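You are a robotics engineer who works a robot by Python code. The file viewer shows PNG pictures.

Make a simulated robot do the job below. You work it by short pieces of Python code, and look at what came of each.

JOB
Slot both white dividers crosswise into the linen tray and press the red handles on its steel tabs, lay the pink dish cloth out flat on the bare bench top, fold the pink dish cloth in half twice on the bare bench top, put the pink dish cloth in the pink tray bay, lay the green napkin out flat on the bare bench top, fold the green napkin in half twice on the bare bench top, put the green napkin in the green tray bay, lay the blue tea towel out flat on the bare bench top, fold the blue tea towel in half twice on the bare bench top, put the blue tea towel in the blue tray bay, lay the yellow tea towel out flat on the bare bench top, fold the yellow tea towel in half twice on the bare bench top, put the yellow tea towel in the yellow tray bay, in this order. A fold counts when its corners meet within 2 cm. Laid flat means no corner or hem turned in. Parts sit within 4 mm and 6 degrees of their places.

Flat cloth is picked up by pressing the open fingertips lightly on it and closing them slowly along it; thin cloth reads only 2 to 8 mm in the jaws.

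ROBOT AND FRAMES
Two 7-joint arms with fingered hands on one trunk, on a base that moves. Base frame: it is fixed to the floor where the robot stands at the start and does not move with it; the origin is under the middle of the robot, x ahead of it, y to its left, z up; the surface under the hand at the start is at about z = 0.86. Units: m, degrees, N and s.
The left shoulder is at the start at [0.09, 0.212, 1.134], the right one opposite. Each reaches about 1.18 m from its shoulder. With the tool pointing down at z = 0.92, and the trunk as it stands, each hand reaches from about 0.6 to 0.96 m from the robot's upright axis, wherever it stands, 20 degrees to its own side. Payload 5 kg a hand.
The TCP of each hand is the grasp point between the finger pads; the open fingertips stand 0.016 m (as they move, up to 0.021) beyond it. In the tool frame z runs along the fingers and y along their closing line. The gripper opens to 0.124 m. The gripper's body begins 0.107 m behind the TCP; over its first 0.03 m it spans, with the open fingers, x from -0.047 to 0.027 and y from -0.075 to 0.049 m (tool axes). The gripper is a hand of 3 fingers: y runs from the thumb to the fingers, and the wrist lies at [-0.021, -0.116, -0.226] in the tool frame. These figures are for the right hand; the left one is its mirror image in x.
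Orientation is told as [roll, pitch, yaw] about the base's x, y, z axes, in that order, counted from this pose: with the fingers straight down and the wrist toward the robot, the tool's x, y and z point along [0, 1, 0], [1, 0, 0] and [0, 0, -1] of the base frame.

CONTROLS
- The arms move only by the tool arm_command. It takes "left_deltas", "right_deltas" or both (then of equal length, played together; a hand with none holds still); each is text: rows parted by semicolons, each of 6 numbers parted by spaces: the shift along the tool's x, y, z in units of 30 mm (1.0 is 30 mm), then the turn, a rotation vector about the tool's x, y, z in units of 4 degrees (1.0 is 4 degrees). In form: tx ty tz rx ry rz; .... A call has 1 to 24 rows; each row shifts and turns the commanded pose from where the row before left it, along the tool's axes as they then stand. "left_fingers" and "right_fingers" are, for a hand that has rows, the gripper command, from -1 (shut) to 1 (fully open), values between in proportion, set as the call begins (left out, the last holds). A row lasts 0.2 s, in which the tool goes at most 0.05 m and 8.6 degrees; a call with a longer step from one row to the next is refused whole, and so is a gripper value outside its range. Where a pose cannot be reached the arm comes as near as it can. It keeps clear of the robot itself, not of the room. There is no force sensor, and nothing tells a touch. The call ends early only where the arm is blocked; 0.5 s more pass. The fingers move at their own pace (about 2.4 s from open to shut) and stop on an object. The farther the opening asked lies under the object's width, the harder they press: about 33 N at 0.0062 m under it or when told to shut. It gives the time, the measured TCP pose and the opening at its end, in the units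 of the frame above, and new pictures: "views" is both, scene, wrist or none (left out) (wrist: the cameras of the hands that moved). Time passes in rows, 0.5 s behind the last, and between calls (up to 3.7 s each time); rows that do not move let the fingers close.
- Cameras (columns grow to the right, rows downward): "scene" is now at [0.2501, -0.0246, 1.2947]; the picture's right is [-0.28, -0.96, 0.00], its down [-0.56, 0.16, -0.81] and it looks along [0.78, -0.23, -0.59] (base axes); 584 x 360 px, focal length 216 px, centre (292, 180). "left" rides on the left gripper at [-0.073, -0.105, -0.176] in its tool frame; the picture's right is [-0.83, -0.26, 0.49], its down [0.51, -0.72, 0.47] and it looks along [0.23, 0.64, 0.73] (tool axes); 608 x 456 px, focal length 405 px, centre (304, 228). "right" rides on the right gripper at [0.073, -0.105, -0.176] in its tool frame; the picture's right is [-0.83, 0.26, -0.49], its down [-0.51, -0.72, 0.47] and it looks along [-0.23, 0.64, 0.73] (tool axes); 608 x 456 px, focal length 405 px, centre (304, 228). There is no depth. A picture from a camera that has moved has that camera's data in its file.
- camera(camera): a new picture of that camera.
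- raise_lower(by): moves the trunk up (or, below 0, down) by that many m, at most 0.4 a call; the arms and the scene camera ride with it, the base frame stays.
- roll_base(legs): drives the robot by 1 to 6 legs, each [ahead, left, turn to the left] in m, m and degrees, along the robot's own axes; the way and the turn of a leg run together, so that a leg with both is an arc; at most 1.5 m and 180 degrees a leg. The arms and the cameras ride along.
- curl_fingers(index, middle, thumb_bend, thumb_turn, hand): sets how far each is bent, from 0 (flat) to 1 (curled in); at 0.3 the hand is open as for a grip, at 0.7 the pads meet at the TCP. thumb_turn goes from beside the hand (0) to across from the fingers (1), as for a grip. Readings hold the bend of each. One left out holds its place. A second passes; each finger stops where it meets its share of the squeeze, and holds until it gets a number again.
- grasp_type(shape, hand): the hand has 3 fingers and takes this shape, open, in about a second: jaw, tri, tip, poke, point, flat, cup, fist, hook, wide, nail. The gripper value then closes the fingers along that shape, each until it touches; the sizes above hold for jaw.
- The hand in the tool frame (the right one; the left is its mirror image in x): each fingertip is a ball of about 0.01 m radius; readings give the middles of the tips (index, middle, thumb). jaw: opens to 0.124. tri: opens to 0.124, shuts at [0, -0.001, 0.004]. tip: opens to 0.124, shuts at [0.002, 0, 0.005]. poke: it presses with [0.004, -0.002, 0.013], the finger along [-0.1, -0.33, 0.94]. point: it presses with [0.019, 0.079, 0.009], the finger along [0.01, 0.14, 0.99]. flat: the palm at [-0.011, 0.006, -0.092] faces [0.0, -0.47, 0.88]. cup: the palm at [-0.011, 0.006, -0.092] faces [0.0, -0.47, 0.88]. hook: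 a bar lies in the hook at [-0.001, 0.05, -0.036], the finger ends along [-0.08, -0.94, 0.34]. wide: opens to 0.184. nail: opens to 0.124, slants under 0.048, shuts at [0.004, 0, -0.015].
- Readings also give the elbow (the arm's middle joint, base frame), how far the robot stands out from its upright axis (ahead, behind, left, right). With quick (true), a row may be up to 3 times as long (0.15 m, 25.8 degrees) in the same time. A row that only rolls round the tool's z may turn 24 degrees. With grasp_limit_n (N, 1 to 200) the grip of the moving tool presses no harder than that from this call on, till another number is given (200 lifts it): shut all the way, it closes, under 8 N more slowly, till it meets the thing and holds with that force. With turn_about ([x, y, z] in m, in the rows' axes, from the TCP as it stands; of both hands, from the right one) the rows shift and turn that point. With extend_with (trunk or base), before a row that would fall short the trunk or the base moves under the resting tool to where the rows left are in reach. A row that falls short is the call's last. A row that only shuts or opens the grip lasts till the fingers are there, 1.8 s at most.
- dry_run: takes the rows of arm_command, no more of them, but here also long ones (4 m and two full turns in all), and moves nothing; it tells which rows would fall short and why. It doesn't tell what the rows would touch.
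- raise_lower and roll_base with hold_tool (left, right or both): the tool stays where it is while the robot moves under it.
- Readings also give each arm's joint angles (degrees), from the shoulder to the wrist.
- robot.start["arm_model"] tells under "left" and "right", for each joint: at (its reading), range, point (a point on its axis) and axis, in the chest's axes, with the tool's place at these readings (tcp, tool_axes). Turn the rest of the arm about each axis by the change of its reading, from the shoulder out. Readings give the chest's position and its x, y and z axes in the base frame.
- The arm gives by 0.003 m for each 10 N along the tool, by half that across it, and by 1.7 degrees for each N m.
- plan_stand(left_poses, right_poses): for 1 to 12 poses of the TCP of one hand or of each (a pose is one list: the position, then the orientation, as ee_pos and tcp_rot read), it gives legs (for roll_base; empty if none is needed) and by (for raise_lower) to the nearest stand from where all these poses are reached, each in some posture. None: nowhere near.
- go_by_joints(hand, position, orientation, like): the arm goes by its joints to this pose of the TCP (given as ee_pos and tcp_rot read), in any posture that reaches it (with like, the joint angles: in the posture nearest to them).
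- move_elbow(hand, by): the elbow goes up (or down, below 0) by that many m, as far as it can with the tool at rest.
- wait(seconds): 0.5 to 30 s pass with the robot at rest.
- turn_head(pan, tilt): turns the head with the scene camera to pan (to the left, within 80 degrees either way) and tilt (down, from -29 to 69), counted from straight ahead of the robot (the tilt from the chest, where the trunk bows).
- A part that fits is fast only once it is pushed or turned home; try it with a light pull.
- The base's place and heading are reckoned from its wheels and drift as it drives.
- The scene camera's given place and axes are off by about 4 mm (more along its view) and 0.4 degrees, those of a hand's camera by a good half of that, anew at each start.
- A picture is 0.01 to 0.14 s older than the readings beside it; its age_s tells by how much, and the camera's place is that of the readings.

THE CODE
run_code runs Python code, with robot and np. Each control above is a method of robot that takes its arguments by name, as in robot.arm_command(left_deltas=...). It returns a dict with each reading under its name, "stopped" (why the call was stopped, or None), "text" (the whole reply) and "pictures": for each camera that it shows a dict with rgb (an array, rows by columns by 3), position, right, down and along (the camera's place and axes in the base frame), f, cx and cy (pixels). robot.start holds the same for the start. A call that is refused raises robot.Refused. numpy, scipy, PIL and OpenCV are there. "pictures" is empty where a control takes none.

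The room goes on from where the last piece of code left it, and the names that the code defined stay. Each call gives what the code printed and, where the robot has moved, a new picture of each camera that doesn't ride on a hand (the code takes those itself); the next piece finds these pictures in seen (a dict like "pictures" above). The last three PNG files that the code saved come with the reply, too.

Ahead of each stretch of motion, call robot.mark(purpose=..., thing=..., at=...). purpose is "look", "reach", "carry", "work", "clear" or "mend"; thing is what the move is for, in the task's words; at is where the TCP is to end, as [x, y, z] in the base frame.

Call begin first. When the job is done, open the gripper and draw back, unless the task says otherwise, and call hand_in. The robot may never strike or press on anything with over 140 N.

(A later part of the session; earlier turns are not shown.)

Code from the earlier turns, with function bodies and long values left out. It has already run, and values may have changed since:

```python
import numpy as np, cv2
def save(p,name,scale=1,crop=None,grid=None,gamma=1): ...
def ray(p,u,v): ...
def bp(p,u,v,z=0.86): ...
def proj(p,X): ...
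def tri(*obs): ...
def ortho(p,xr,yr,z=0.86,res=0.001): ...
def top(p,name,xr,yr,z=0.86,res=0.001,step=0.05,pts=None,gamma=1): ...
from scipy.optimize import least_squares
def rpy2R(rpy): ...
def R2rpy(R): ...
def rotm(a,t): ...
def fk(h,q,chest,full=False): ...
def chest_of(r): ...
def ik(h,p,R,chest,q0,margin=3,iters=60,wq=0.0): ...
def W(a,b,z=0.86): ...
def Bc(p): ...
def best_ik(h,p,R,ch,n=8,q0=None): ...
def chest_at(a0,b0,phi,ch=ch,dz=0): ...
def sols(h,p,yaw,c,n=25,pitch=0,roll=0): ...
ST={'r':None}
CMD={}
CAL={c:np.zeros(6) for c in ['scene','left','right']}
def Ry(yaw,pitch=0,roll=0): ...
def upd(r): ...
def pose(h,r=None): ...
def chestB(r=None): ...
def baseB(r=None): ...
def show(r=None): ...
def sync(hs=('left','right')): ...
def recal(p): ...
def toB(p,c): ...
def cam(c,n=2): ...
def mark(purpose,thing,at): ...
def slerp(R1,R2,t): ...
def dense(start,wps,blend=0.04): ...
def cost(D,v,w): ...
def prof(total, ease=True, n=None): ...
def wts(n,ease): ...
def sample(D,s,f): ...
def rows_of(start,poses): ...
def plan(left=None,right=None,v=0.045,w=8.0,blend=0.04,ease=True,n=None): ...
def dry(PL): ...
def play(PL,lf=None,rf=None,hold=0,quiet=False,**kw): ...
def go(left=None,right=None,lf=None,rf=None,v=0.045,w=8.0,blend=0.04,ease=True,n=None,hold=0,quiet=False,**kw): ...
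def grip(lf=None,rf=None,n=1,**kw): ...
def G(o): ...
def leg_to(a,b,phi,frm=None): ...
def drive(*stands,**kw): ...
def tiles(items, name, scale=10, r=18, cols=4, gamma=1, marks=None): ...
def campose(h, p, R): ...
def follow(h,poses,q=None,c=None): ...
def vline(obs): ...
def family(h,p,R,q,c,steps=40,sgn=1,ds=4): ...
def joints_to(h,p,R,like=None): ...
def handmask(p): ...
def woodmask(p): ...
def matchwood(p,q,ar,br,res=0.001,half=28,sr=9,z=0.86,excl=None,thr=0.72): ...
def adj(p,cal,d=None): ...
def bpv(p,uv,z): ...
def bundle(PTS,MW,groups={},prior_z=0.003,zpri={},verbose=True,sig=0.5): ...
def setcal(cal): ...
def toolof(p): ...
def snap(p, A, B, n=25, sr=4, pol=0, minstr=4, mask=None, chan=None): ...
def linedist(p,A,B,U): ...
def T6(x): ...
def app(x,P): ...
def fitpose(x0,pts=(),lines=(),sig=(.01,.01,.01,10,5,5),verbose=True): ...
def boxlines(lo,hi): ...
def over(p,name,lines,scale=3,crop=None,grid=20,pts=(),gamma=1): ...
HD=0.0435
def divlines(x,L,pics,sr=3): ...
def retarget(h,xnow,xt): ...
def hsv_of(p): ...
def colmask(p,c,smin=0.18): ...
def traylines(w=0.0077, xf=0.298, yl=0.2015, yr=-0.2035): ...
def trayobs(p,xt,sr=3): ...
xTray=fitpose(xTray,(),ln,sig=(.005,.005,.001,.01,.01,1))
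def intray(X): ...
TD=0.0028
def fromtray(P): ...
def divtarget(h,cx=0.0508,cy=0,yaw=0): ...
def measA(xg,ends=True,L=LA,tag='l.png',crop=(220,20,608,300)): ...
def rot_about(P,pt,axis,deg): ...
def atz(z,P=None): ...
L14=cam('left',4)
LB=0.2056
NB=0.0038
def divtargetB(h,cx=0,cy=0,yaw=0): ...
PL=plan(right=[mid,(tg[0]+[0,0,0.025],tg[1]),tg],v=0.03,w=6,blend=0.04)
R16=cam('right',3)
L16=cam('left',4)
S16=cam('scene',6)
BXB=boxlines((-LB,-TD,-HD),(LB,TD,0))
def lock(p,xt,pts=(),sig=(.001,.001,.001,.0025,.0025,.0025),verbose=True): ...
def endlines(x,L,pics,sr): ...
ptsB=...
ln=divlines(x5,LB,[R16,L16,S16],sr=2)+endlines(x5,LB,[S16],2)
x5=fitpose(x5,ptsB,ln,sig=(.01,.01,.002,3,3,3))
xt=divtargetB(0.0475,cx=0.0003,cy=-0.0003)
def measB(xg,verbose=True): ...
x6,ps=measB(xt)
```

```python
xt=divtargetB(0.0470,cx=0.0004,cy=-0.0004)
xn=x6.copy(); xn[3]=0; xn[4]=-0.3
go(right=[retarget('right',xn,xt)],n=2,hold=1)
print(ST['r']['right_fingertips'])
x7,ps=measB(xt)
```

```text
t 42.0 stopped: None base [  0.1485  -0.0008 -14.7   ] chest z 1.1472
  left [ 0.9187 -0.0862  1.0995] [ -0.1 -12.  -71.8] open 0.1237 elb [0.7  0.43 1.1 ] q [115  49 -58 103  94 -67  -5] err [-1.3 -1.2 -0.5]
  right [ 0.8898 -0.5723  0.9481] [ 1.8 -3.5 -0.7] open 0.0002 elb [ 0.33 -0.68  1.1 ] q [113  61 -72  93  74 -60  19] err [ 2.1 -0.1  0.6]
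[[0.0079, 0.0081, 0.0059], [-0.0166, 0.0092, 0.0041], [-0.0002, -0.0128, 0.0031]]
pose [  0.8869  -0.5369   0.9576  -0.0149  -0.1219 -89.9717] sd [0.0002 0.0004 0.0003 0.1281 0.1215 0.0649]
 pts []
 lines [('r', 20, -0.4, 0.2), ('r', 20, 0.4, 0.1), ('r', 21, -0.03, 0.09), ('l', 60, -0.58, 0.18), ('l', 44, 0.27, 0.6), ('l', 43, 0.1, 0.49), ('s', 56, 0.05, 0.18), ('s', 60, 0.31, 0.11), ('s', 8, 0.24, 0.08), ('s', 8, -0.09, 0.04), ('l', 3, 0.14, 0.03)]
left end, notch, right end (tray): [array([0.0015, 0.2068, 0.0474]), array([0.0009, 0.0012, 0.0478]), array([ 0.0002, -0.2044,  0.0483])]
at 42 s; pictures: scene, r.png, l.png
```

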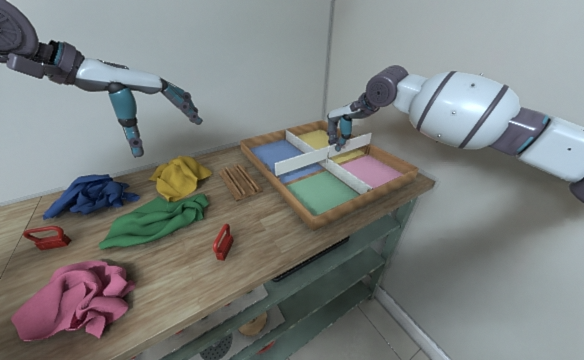

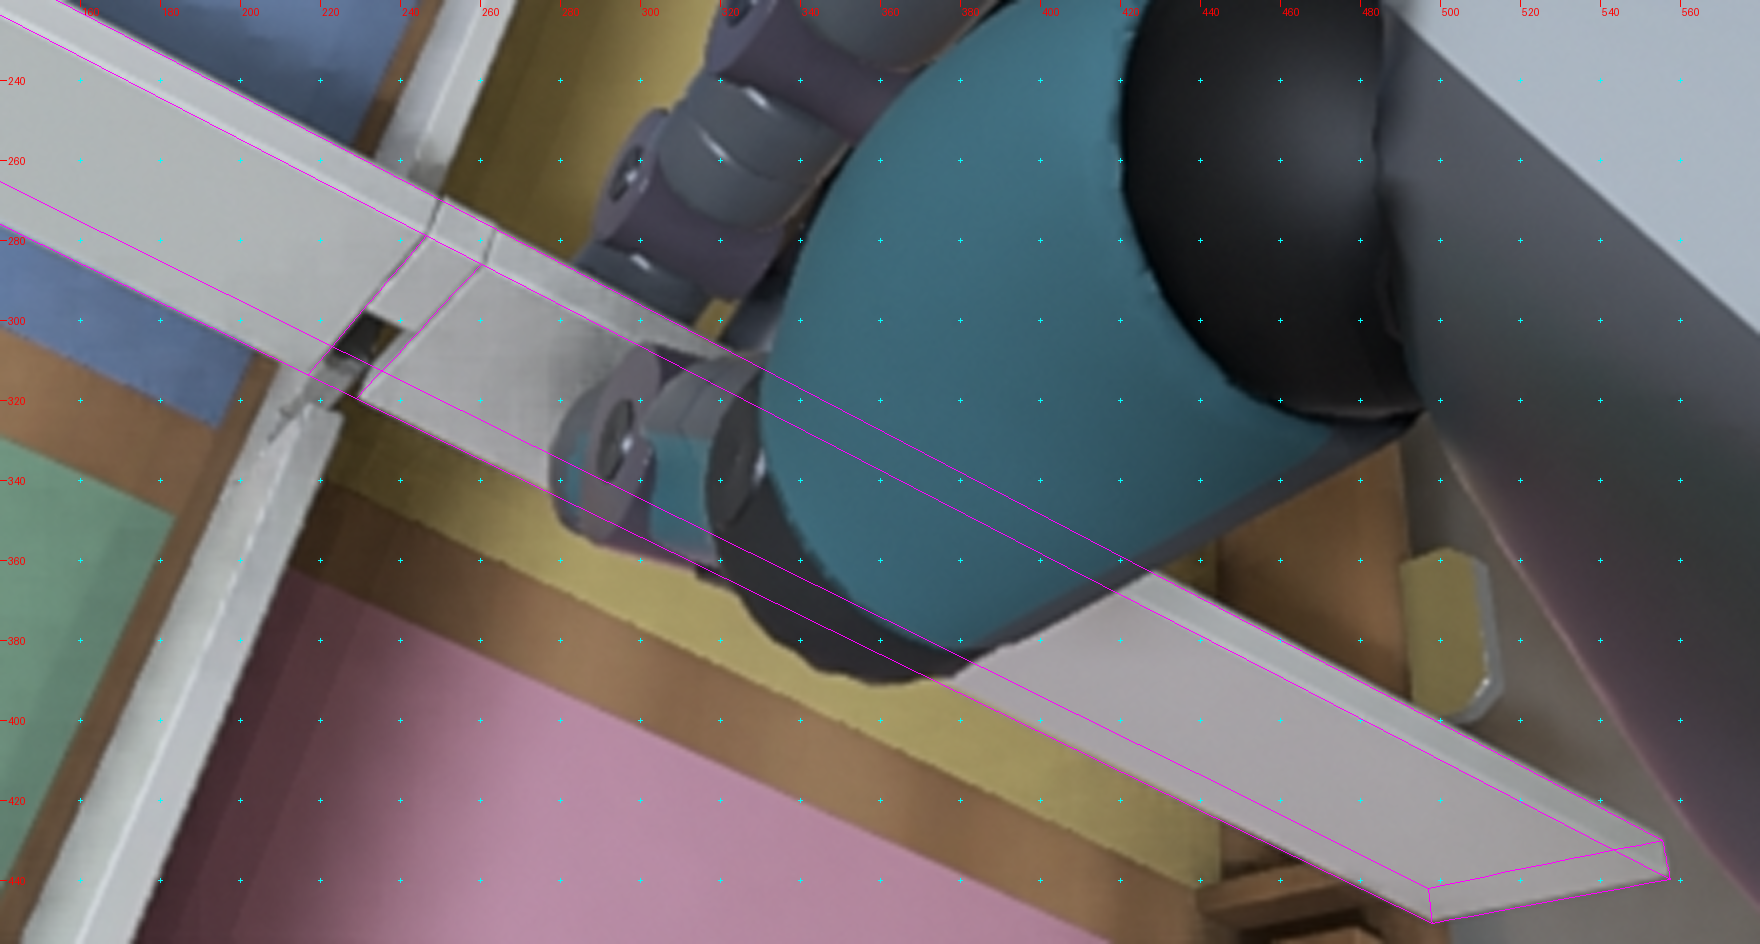

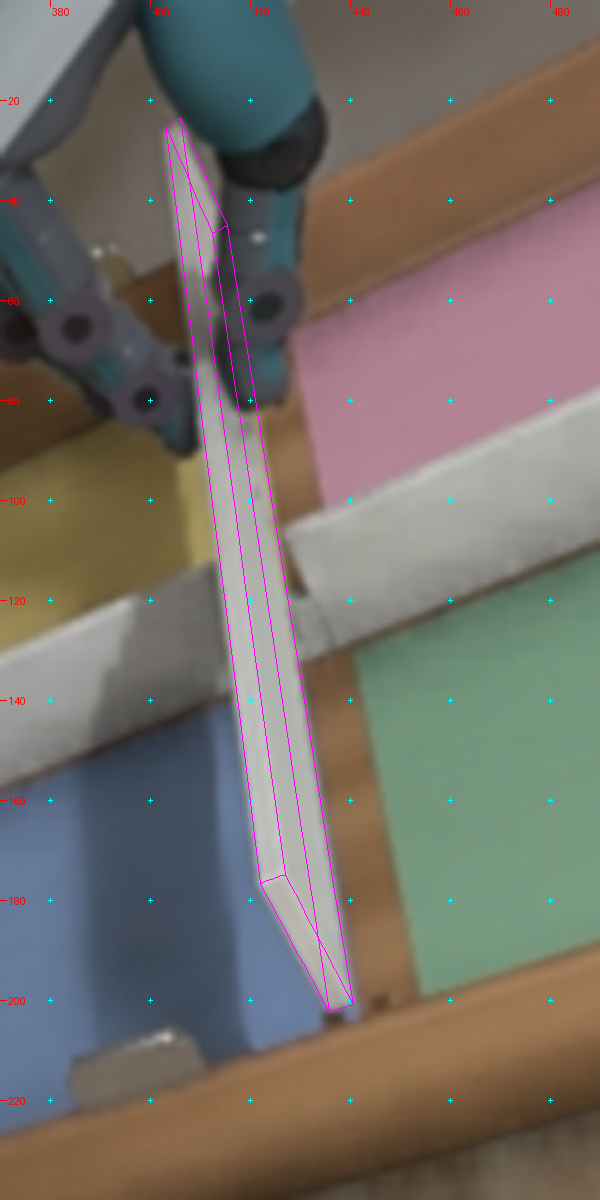

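```python
xt=divtargetB(0.0470,cx=0.0,cy=0.0002,yaw=-0.05); xt2=divtargetB(0.0405,cx=0.0,cy=0.0002,yaw=-0.05)
xn=x7.copy(); xn[3]=0; xn[4]=0
play({'right':[retarget('right',xn,xt),retarget('right',xn,(xt+xt2)/2),retarget('right',xn,xt2)]},hold=1)
x8,ps=measB(xt2)
```

```text
t 43.1 stopped: None base [  0.1485  -0.0008 -14.7   ] chest z 1.1472
  left [ 0.9187 -0.0862  1.0995] [ -0.1 -12.  -71.8] open 0.1237 elb [0.7  0.43 1.1 ] q [115  49 -58 103  94 -67  -5] err [-1.3 -1.2 -0.5]
  right [ 0.8877 -0.5737  0.9403] [ 1.8 -3.5 -0.7] open 0.0002 elb [ 0.33 -0.68  1.1 ] q [112  61 -72  93  74 -59  19] err [ 0.8 -0.4  0.1]
pose [  0.8869  -0.5394   0.95     0.0231   0.1276 -89.7967] sd [0.0002 0.0005 0.0003 0.131  0.135  0.068 ]
 pts []
 lines [('r', 19, -0.46, 0.23), ('r', 19, 0.37, 0.12), ('r', 21, 0.1, 0.11), ('l', 60, -0.49, 0.15), ('l', 44, 0.26, 0.65), ('l', 42, -0.12, 0.33), ('s', 57, 0.0, 0.34), ('s', 58, 0.25, 0.13), ('s', 8, 0.47, 0.01), ('s', 8, -0.07, 0.05), ('l', 3, 0.36, 0.18)]
left end, notch, right end (tray): [array([0.0009, 0.2044, 0.0407]), array([ 0.0009, -0.0012,  0.0402]), array([ 0.0008, -0.2068,  0.0398])]
at 43 s; pictures: scene, r.png, l.png
```

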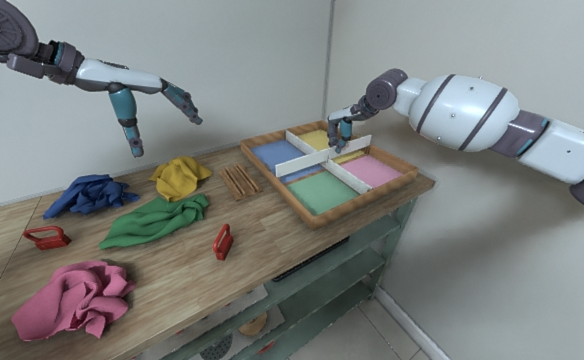

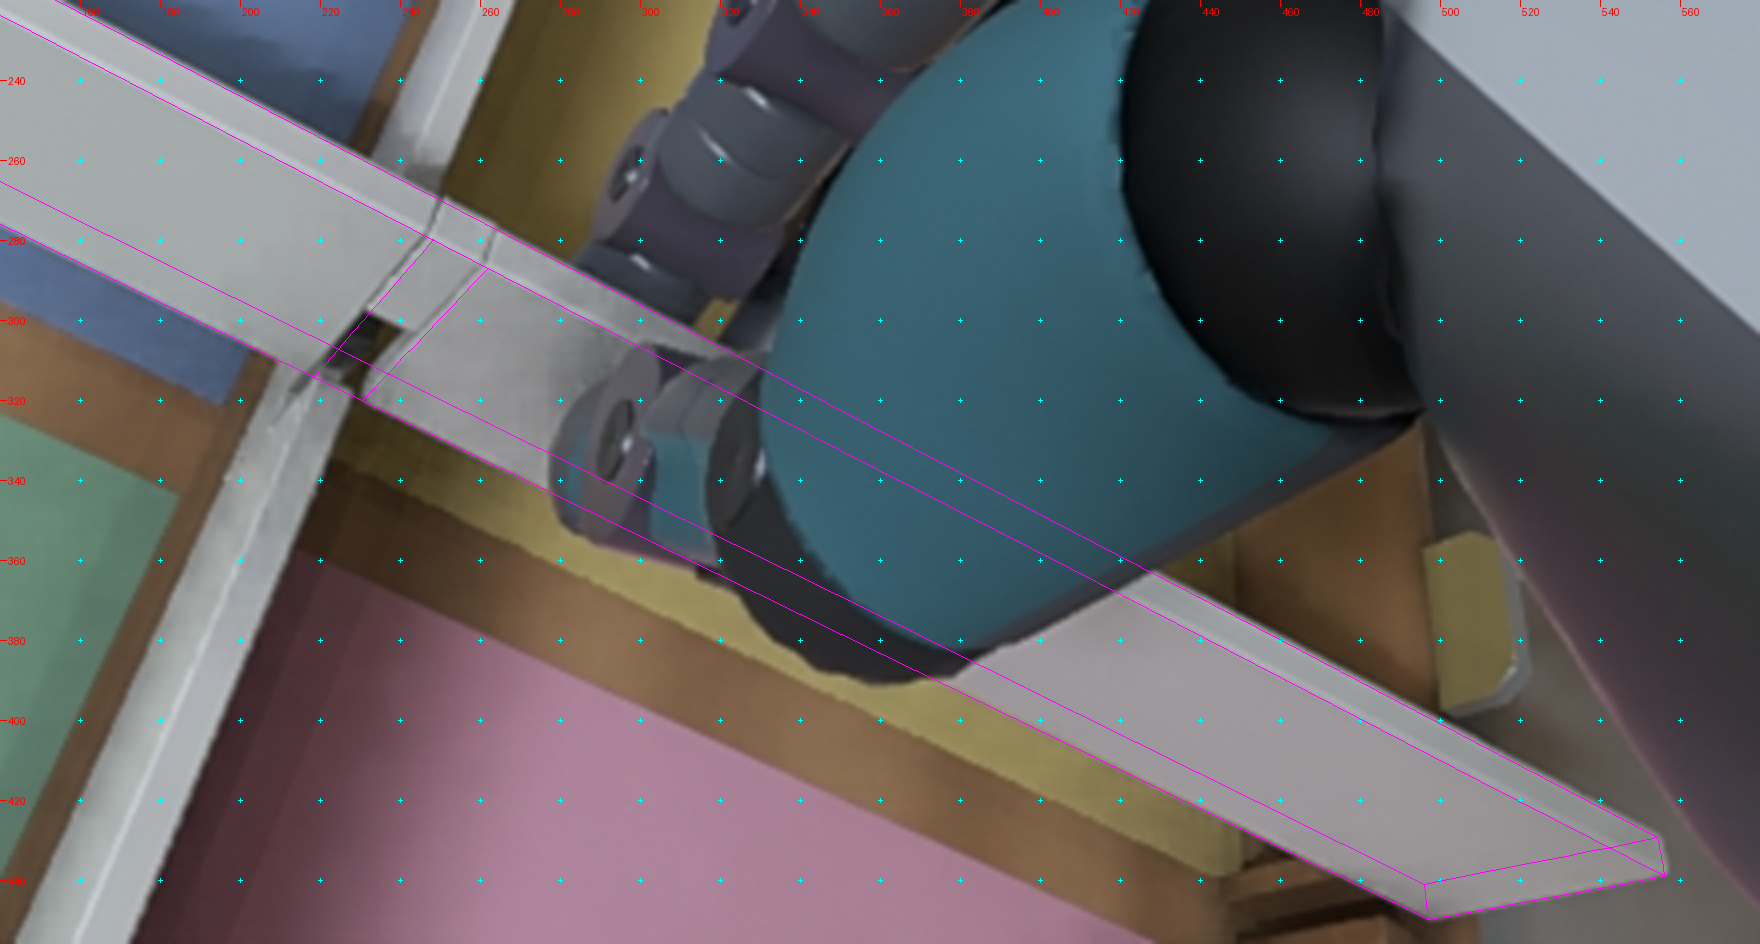

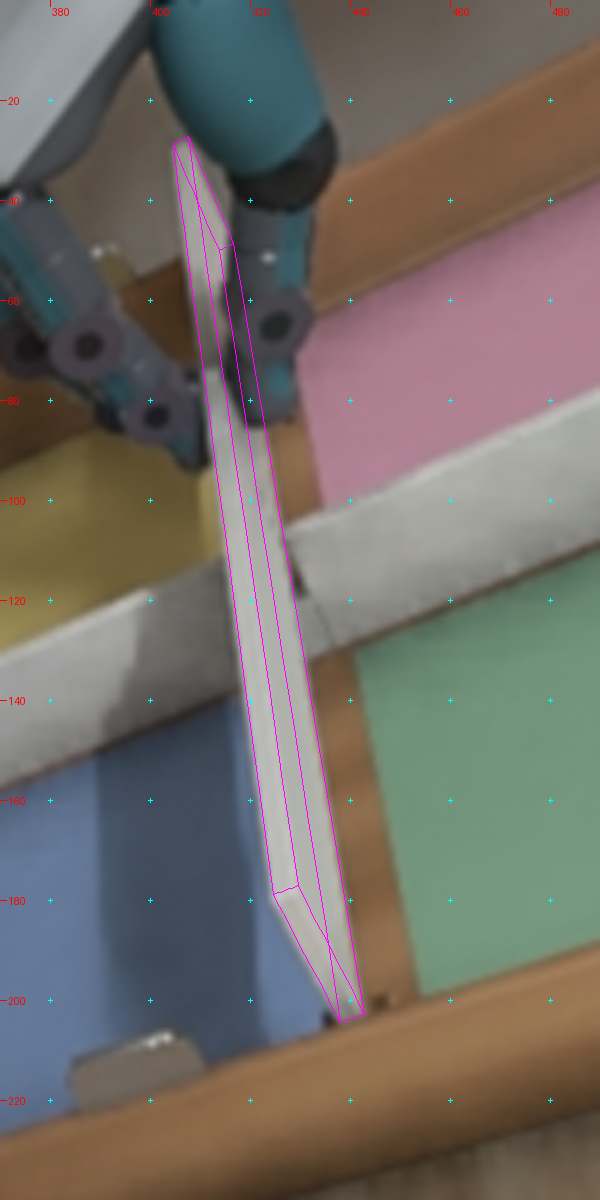

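```python
P=CMD['right']; mark('work','short white divider',P[0]+[0,0,-0.04])
play({'right':[(P[0]+[-0.0008,0.0003,-d],P[1]) for d in (0.001,0.004,0.008,0.012)]},hold=1)
x9,ps=measB(divtargetB(0.0285))
```

```text
t 44.2 stopped: None base [  0.1485  -0.0008 -14.7   ] chest z 1.1474
  left [ 0.9172 -0.0854  1.1003] [ -0.  -12.1 -71.8] open 0.1237 elb [0.7  0.43 1.1 ] q [115  49 -58 103  94 -67  -5] err [-2.8 -0.4  0.3]
  right [ 0.887  -0.573   0.9389] [ 1.7 -4.  -0.6] open 0.0002 elb [ 0.33 -0.68  1.09] q [112  61 -71  93  74 -59  19] err [ 0.9 -0.1 10.7]
pose [  0.8872  -0.5383   0.9402   2.251   -1.7875 -90.3775] sd [0.0002 0.0004 0.0004 0.3101 0.2136 0.0877]
 pts []
 lines [('r', 21, 0.37, 0.9), ('l', 60, -0.7, 0.23), ('l', 50, 0.15, 0.73), ('l', 43, 0.19, 0.4), ('s', 5, -0.35, 0.04), ('s', 28, -0.51, 0.36), ('s', 8, 0.01, 0.09), ('s', 8, -0.03, 0.28)]
left end, notch, right end (tray): [array([0.005, 0.204, 0.024]), array([ 0.0029, -0.0015,  0.0304]), array([ 0.0008, -0.207 ,  0.0369])]
at 44 s; pictures: scene, r.png, l.png
```

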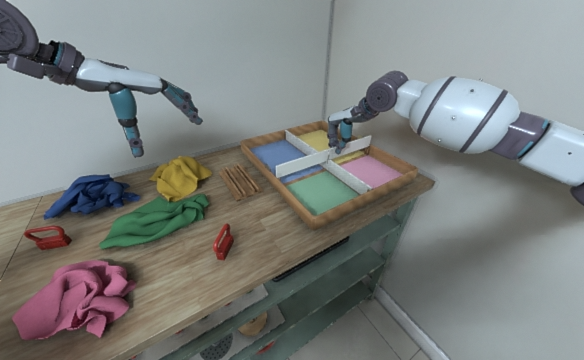

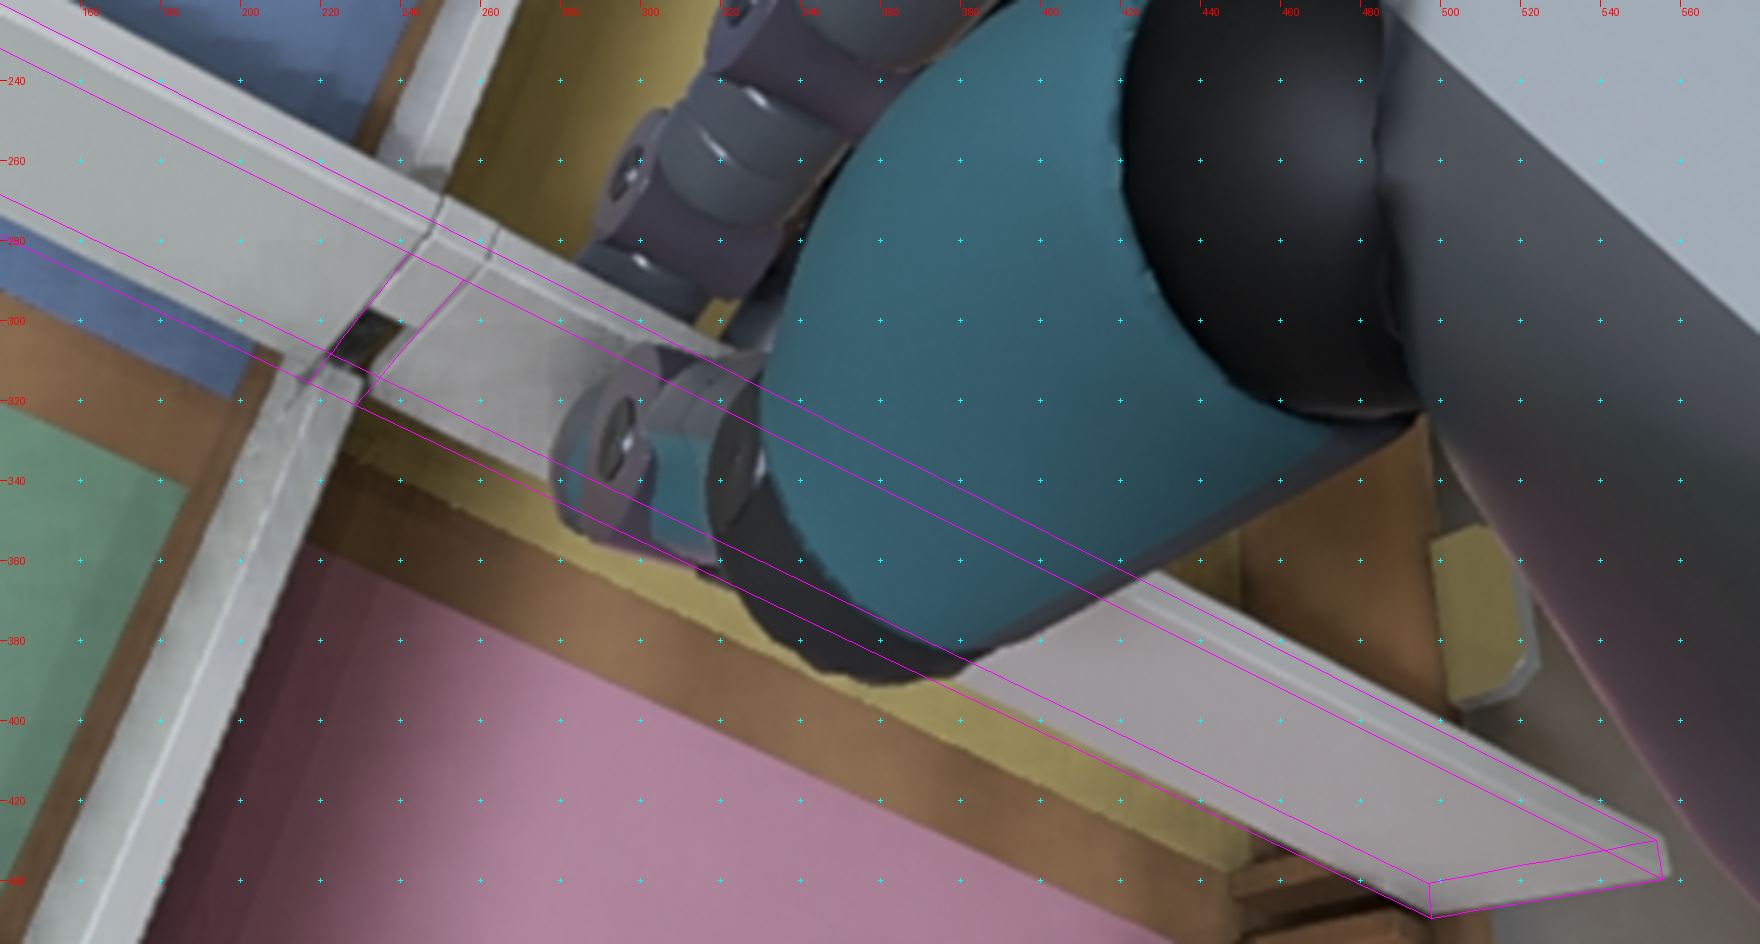

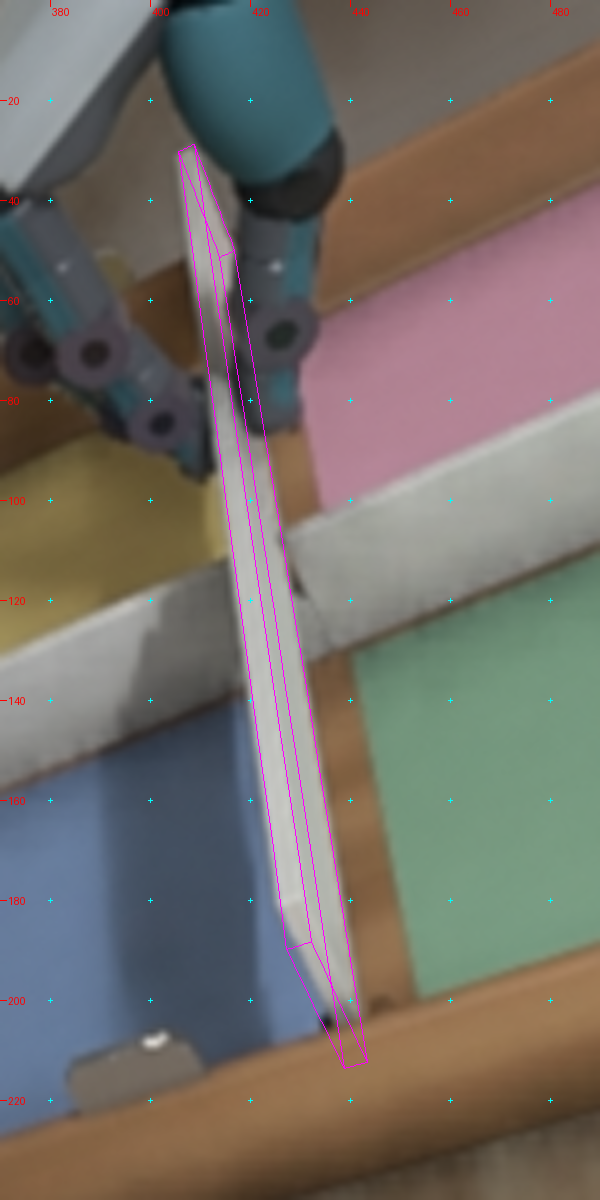

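```python
x9,ps=measB(divtargetB(0.0385))
Rr,Ll,Ss=ps
tiles([(Ll,440,198),(Ll,414,48),(Rr,480,440),(Rr,224,315),(Ss,278,172),(Ss,368,143)],'t.png',scale=14,r=20,cols=3,gamma=0.7,marks=[fromtray((s*0.0036,y,0.038)) for s in(-1,1) for y in (0.198,-0.198,0.206,-0.206)])
```

```text
pose [  0.8855  -0.5383   0.9478   2.0016  -0.0116 -89.9012] sd [0.0002 0.0005 0.0003 0.1262 0.1519 0.0757]
 pts []
 lines [('r', 19, -0.39, 0.18), ('r', 19, 0.41, 0.11), ('r', 20, 0.07, 0.06), ('l', 60, -0.47, 0.16), ('l', 47, 0.23, 0.58), ('l', 45, -0.07, 0.41), ('s', 55, -0.13, 0.09), ('s', 59, 0.19, 0.29), ('s', 8, 0.2, 0.05), ('s', 8, -0.16, 0.1), ('l', 1, 2.23, 0.0)]
left end, notch, right end (tray): [array([0.0014, 0.2054, 0.0381]), array([ 0.001 , -0.0002,  0.0381]), array([ 0.0006, -0.2058,  0.0382])]
at 44 s; pictures: r.png, l.png, t.png
```

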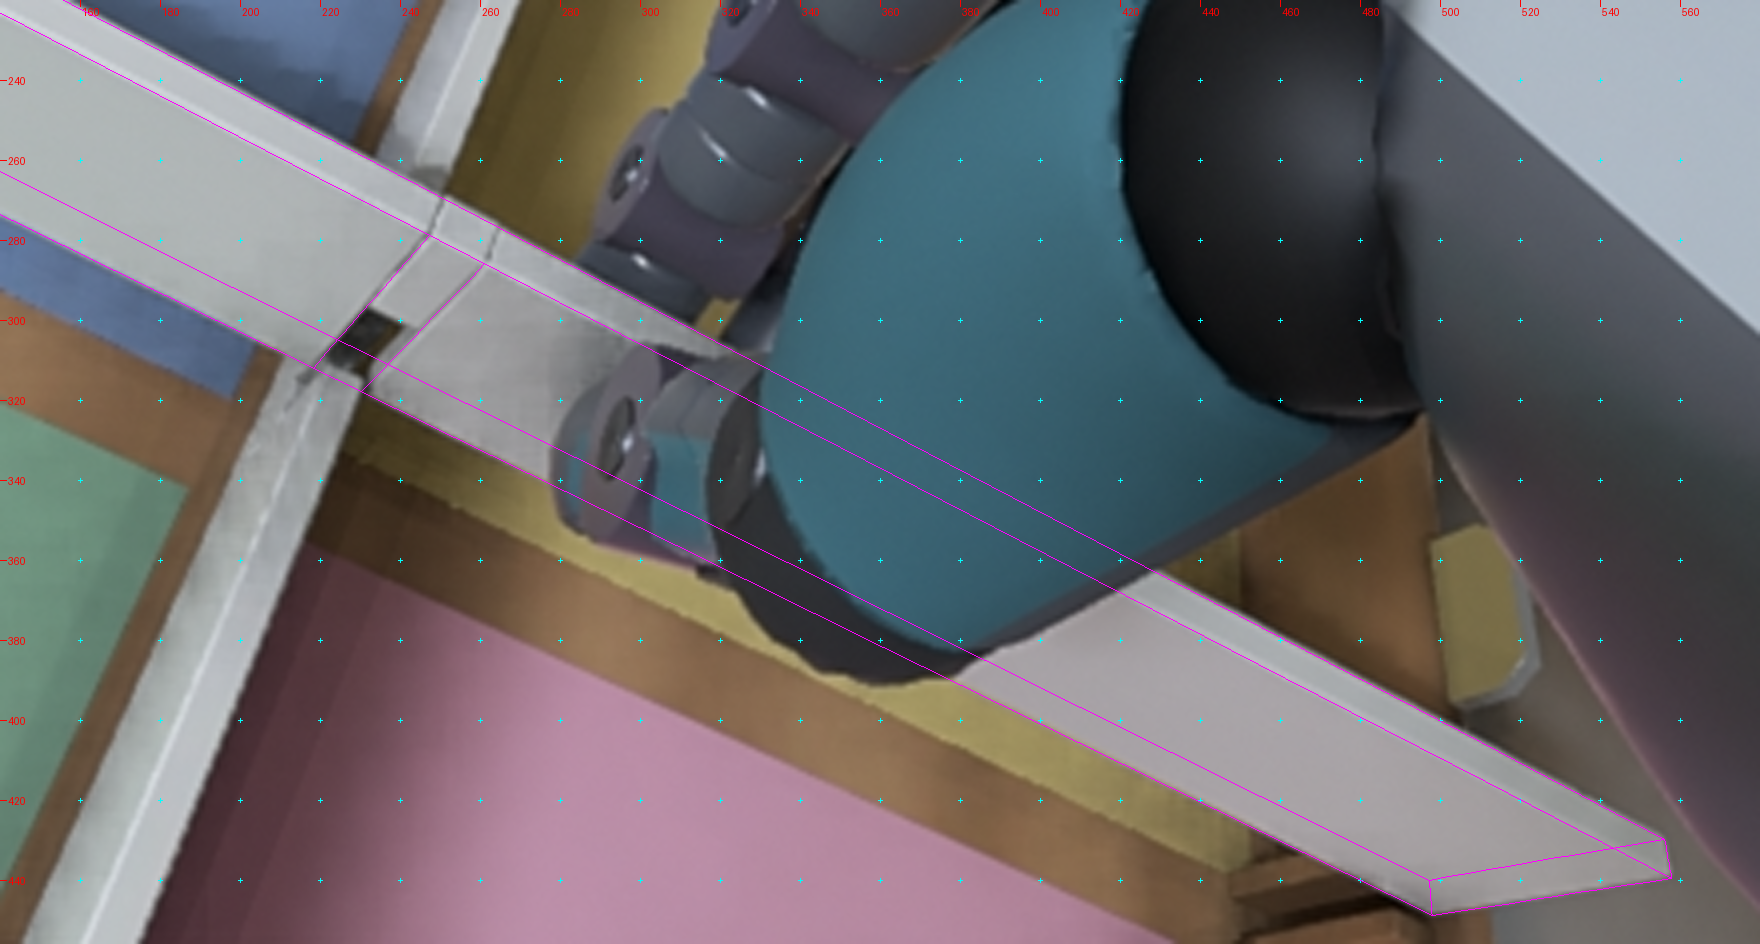

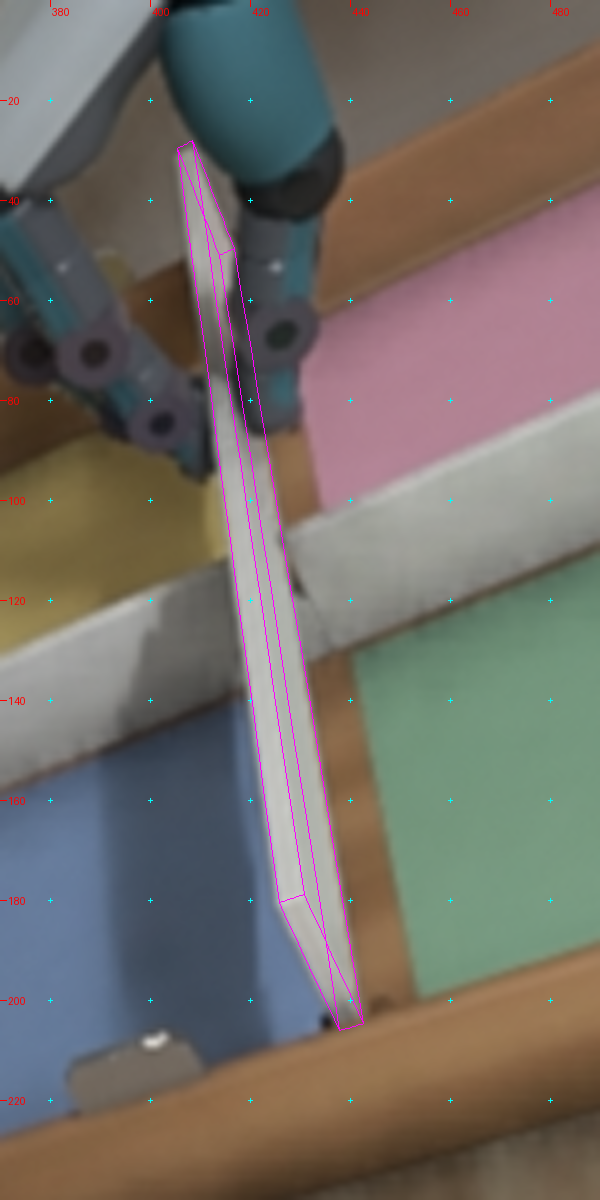

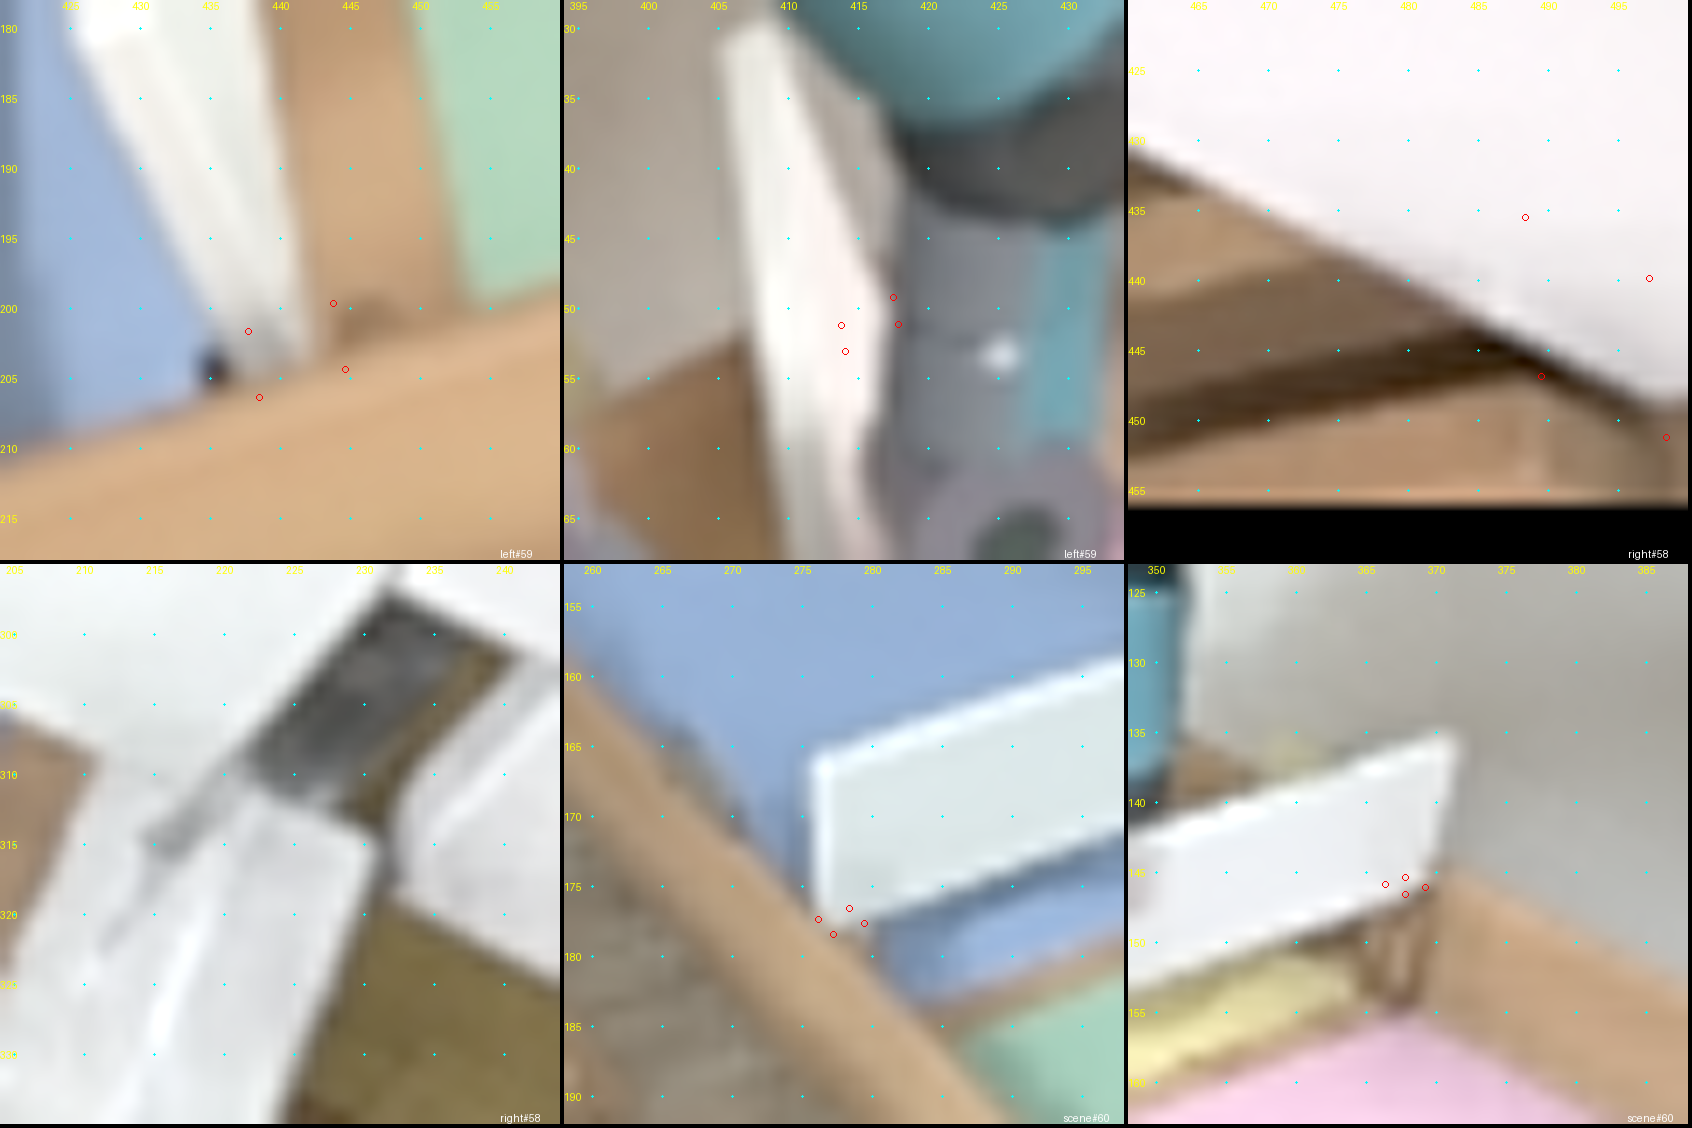

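```python
P=CMD['right']
play({'right':[(P[0]+[dx,0,dz],P[1]) for dx,dz in ((0,0.006),(0,0.0095),(-0.0006,0.0092),(-0.0012,0.009),(-0.0018,0.0085),(-0.002,0.007),(-0.0018,0.005))]},hold=1)
x10,ps=measB(divtargetB(pose('right')[0][2]-0.9008))
```

```text
t 46.0 stopped: None base [  0.1485  -0.0008 -14.7   ] chest z 1.1467
  left [ 0.9189 -0.0856  1.0996] [ -0.1 -12.  -71.8] open 0.1237 elb [0.7  0.43 1.1 ] q [115  49 -58 103  94 -67  -5] err [-1.1 -0.6 -0.4]
  right [ 0.8872 -0.5718  0.9314] [ 1.9 -3.5 -0.6] open 0.0002 elb [ 0.33 -0.69  1.09] q [111  61 -71  93  74 -59  19] err [ 2.9  1.2 -1.8]
pose [  0.8848  -0.5374   0.9407   0.6399  -0.767  -89.8998] sd [0.0002 0.0004 0.0003 0.1273 0.1558 0.0761]
 pts []
 lines [('r', 20, -0.41, 0.14), ('r', 20, 0.38, 0.1), ('r', 20, 0.08, 0.07), ('l', 60, -0.48, 0.11), ('l', 41, 0.33, 0.56), ('l', 43, 0.01, 0.54), ('s', 57, -0.14, 0.27), ('s', 55, 0.14, 0.12), ('s', 8, 0.1, 0.1), ('s', 8, -0.24, 0.25)]
left end, notch, right end (tray): [array([-0.0003,  0.2058,  0.0281]), array([-0.0007,  0.0002,  0.0309]), array([-0.0011, -0.2053,  0.0337])]
at 46 s; pictures: scene, r.png, l.png
```

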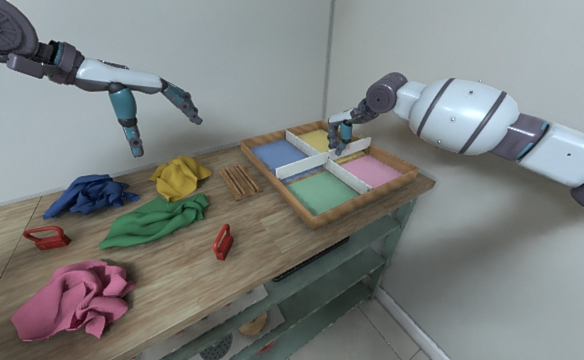

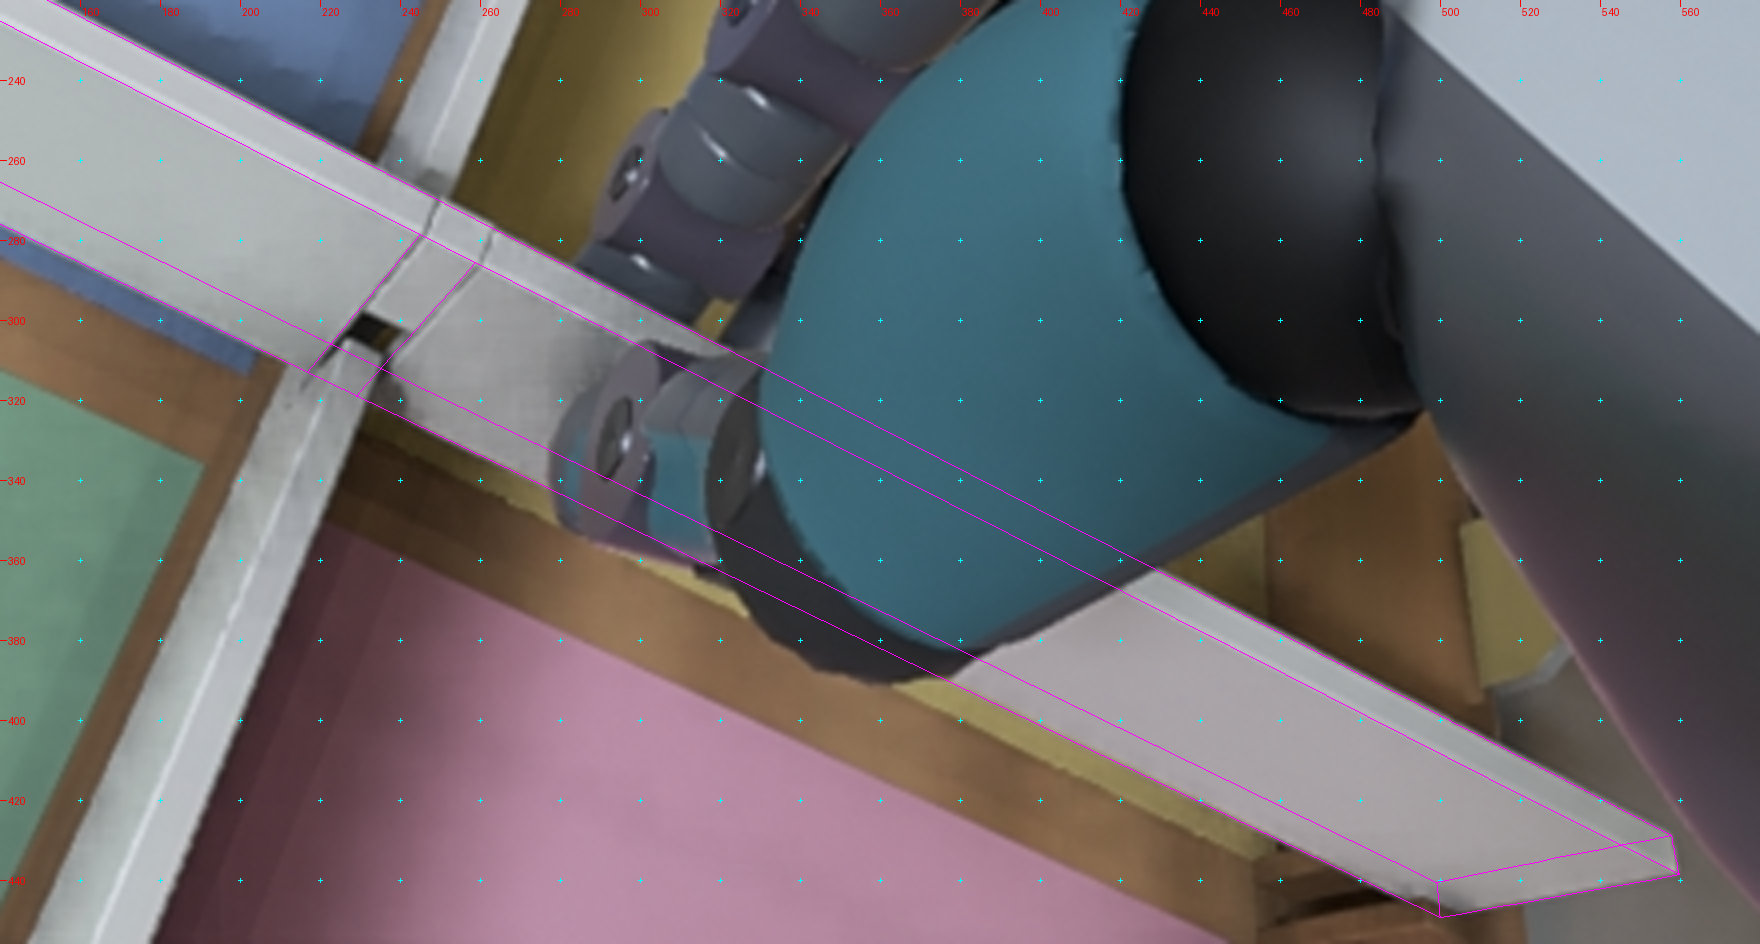

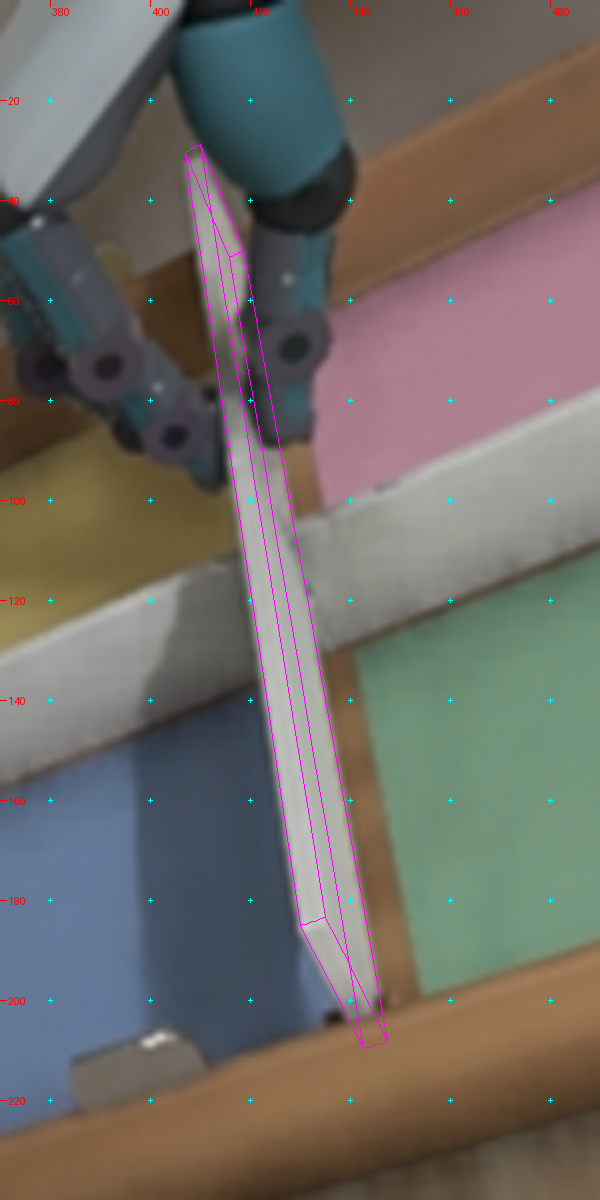

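```python
xn=x10.copy(); xn[3]=0; xn[4]=-0.6
tg=retarget('right',xn,divtargetB(0.031,cx=-0.0003)); 
play({'right':[(tg[0]+[0,0,-d],tg[1]) for d in (0.004,0.011,0.018,0.025,0.031,0.035,0.039)]},hold=1)
x11,ps=measB(divtargetB(0.0))
```

```text
t 47.7 stopped: None base [  0.1485  -0.0008 -14.7   ] chest z 1.1472
  left [ 0.9158 -0.0836  1.1017] [ -0.  -12.1 -71.8] open 0.1237 elb [0.7  0.43 1.1 ] q [115  49 -58 103  94 -67  -5] err [-4.2  1.4  1.7]
  right [ 0.8865 -0.5728  0.9127] [ 2.4 -4.2 -0.3] open 0.0002 elb [ 0.32 -0.69  1.09] q [110  62 -72  93  74 -56  19] err [ 1.2  0.9 18.8]
pose [  0.8843  -0.5381   0.9132   8.6713  -1.1466 -89.3686] sd [0.0003 0.0009 0.0005 0.3978 0.2939 0.1072]
 pts []
 lines [('r', 2, 0.61, 0.43), ('l', 14, -1.1, 0.6), ('l', 41, 0.57, 0.87), ('l', 37, 0.03, 0.88), ('s', 7, -0.31, 0.19), ('s', 36, -0.31, 0.58), ('s', 2, 0.39, 0.09), ('s', 8, -0.16, 0.09)]
left end, notch, right end (tray): [array([ 0.0033,  0.2049, -0.0002]), array([ 0.0048, -0.0007,  0.0039]), array([ 0.0063, -0.2062,  0.0081])]
at 48 s; pictures: scene, r.png, l.png
```

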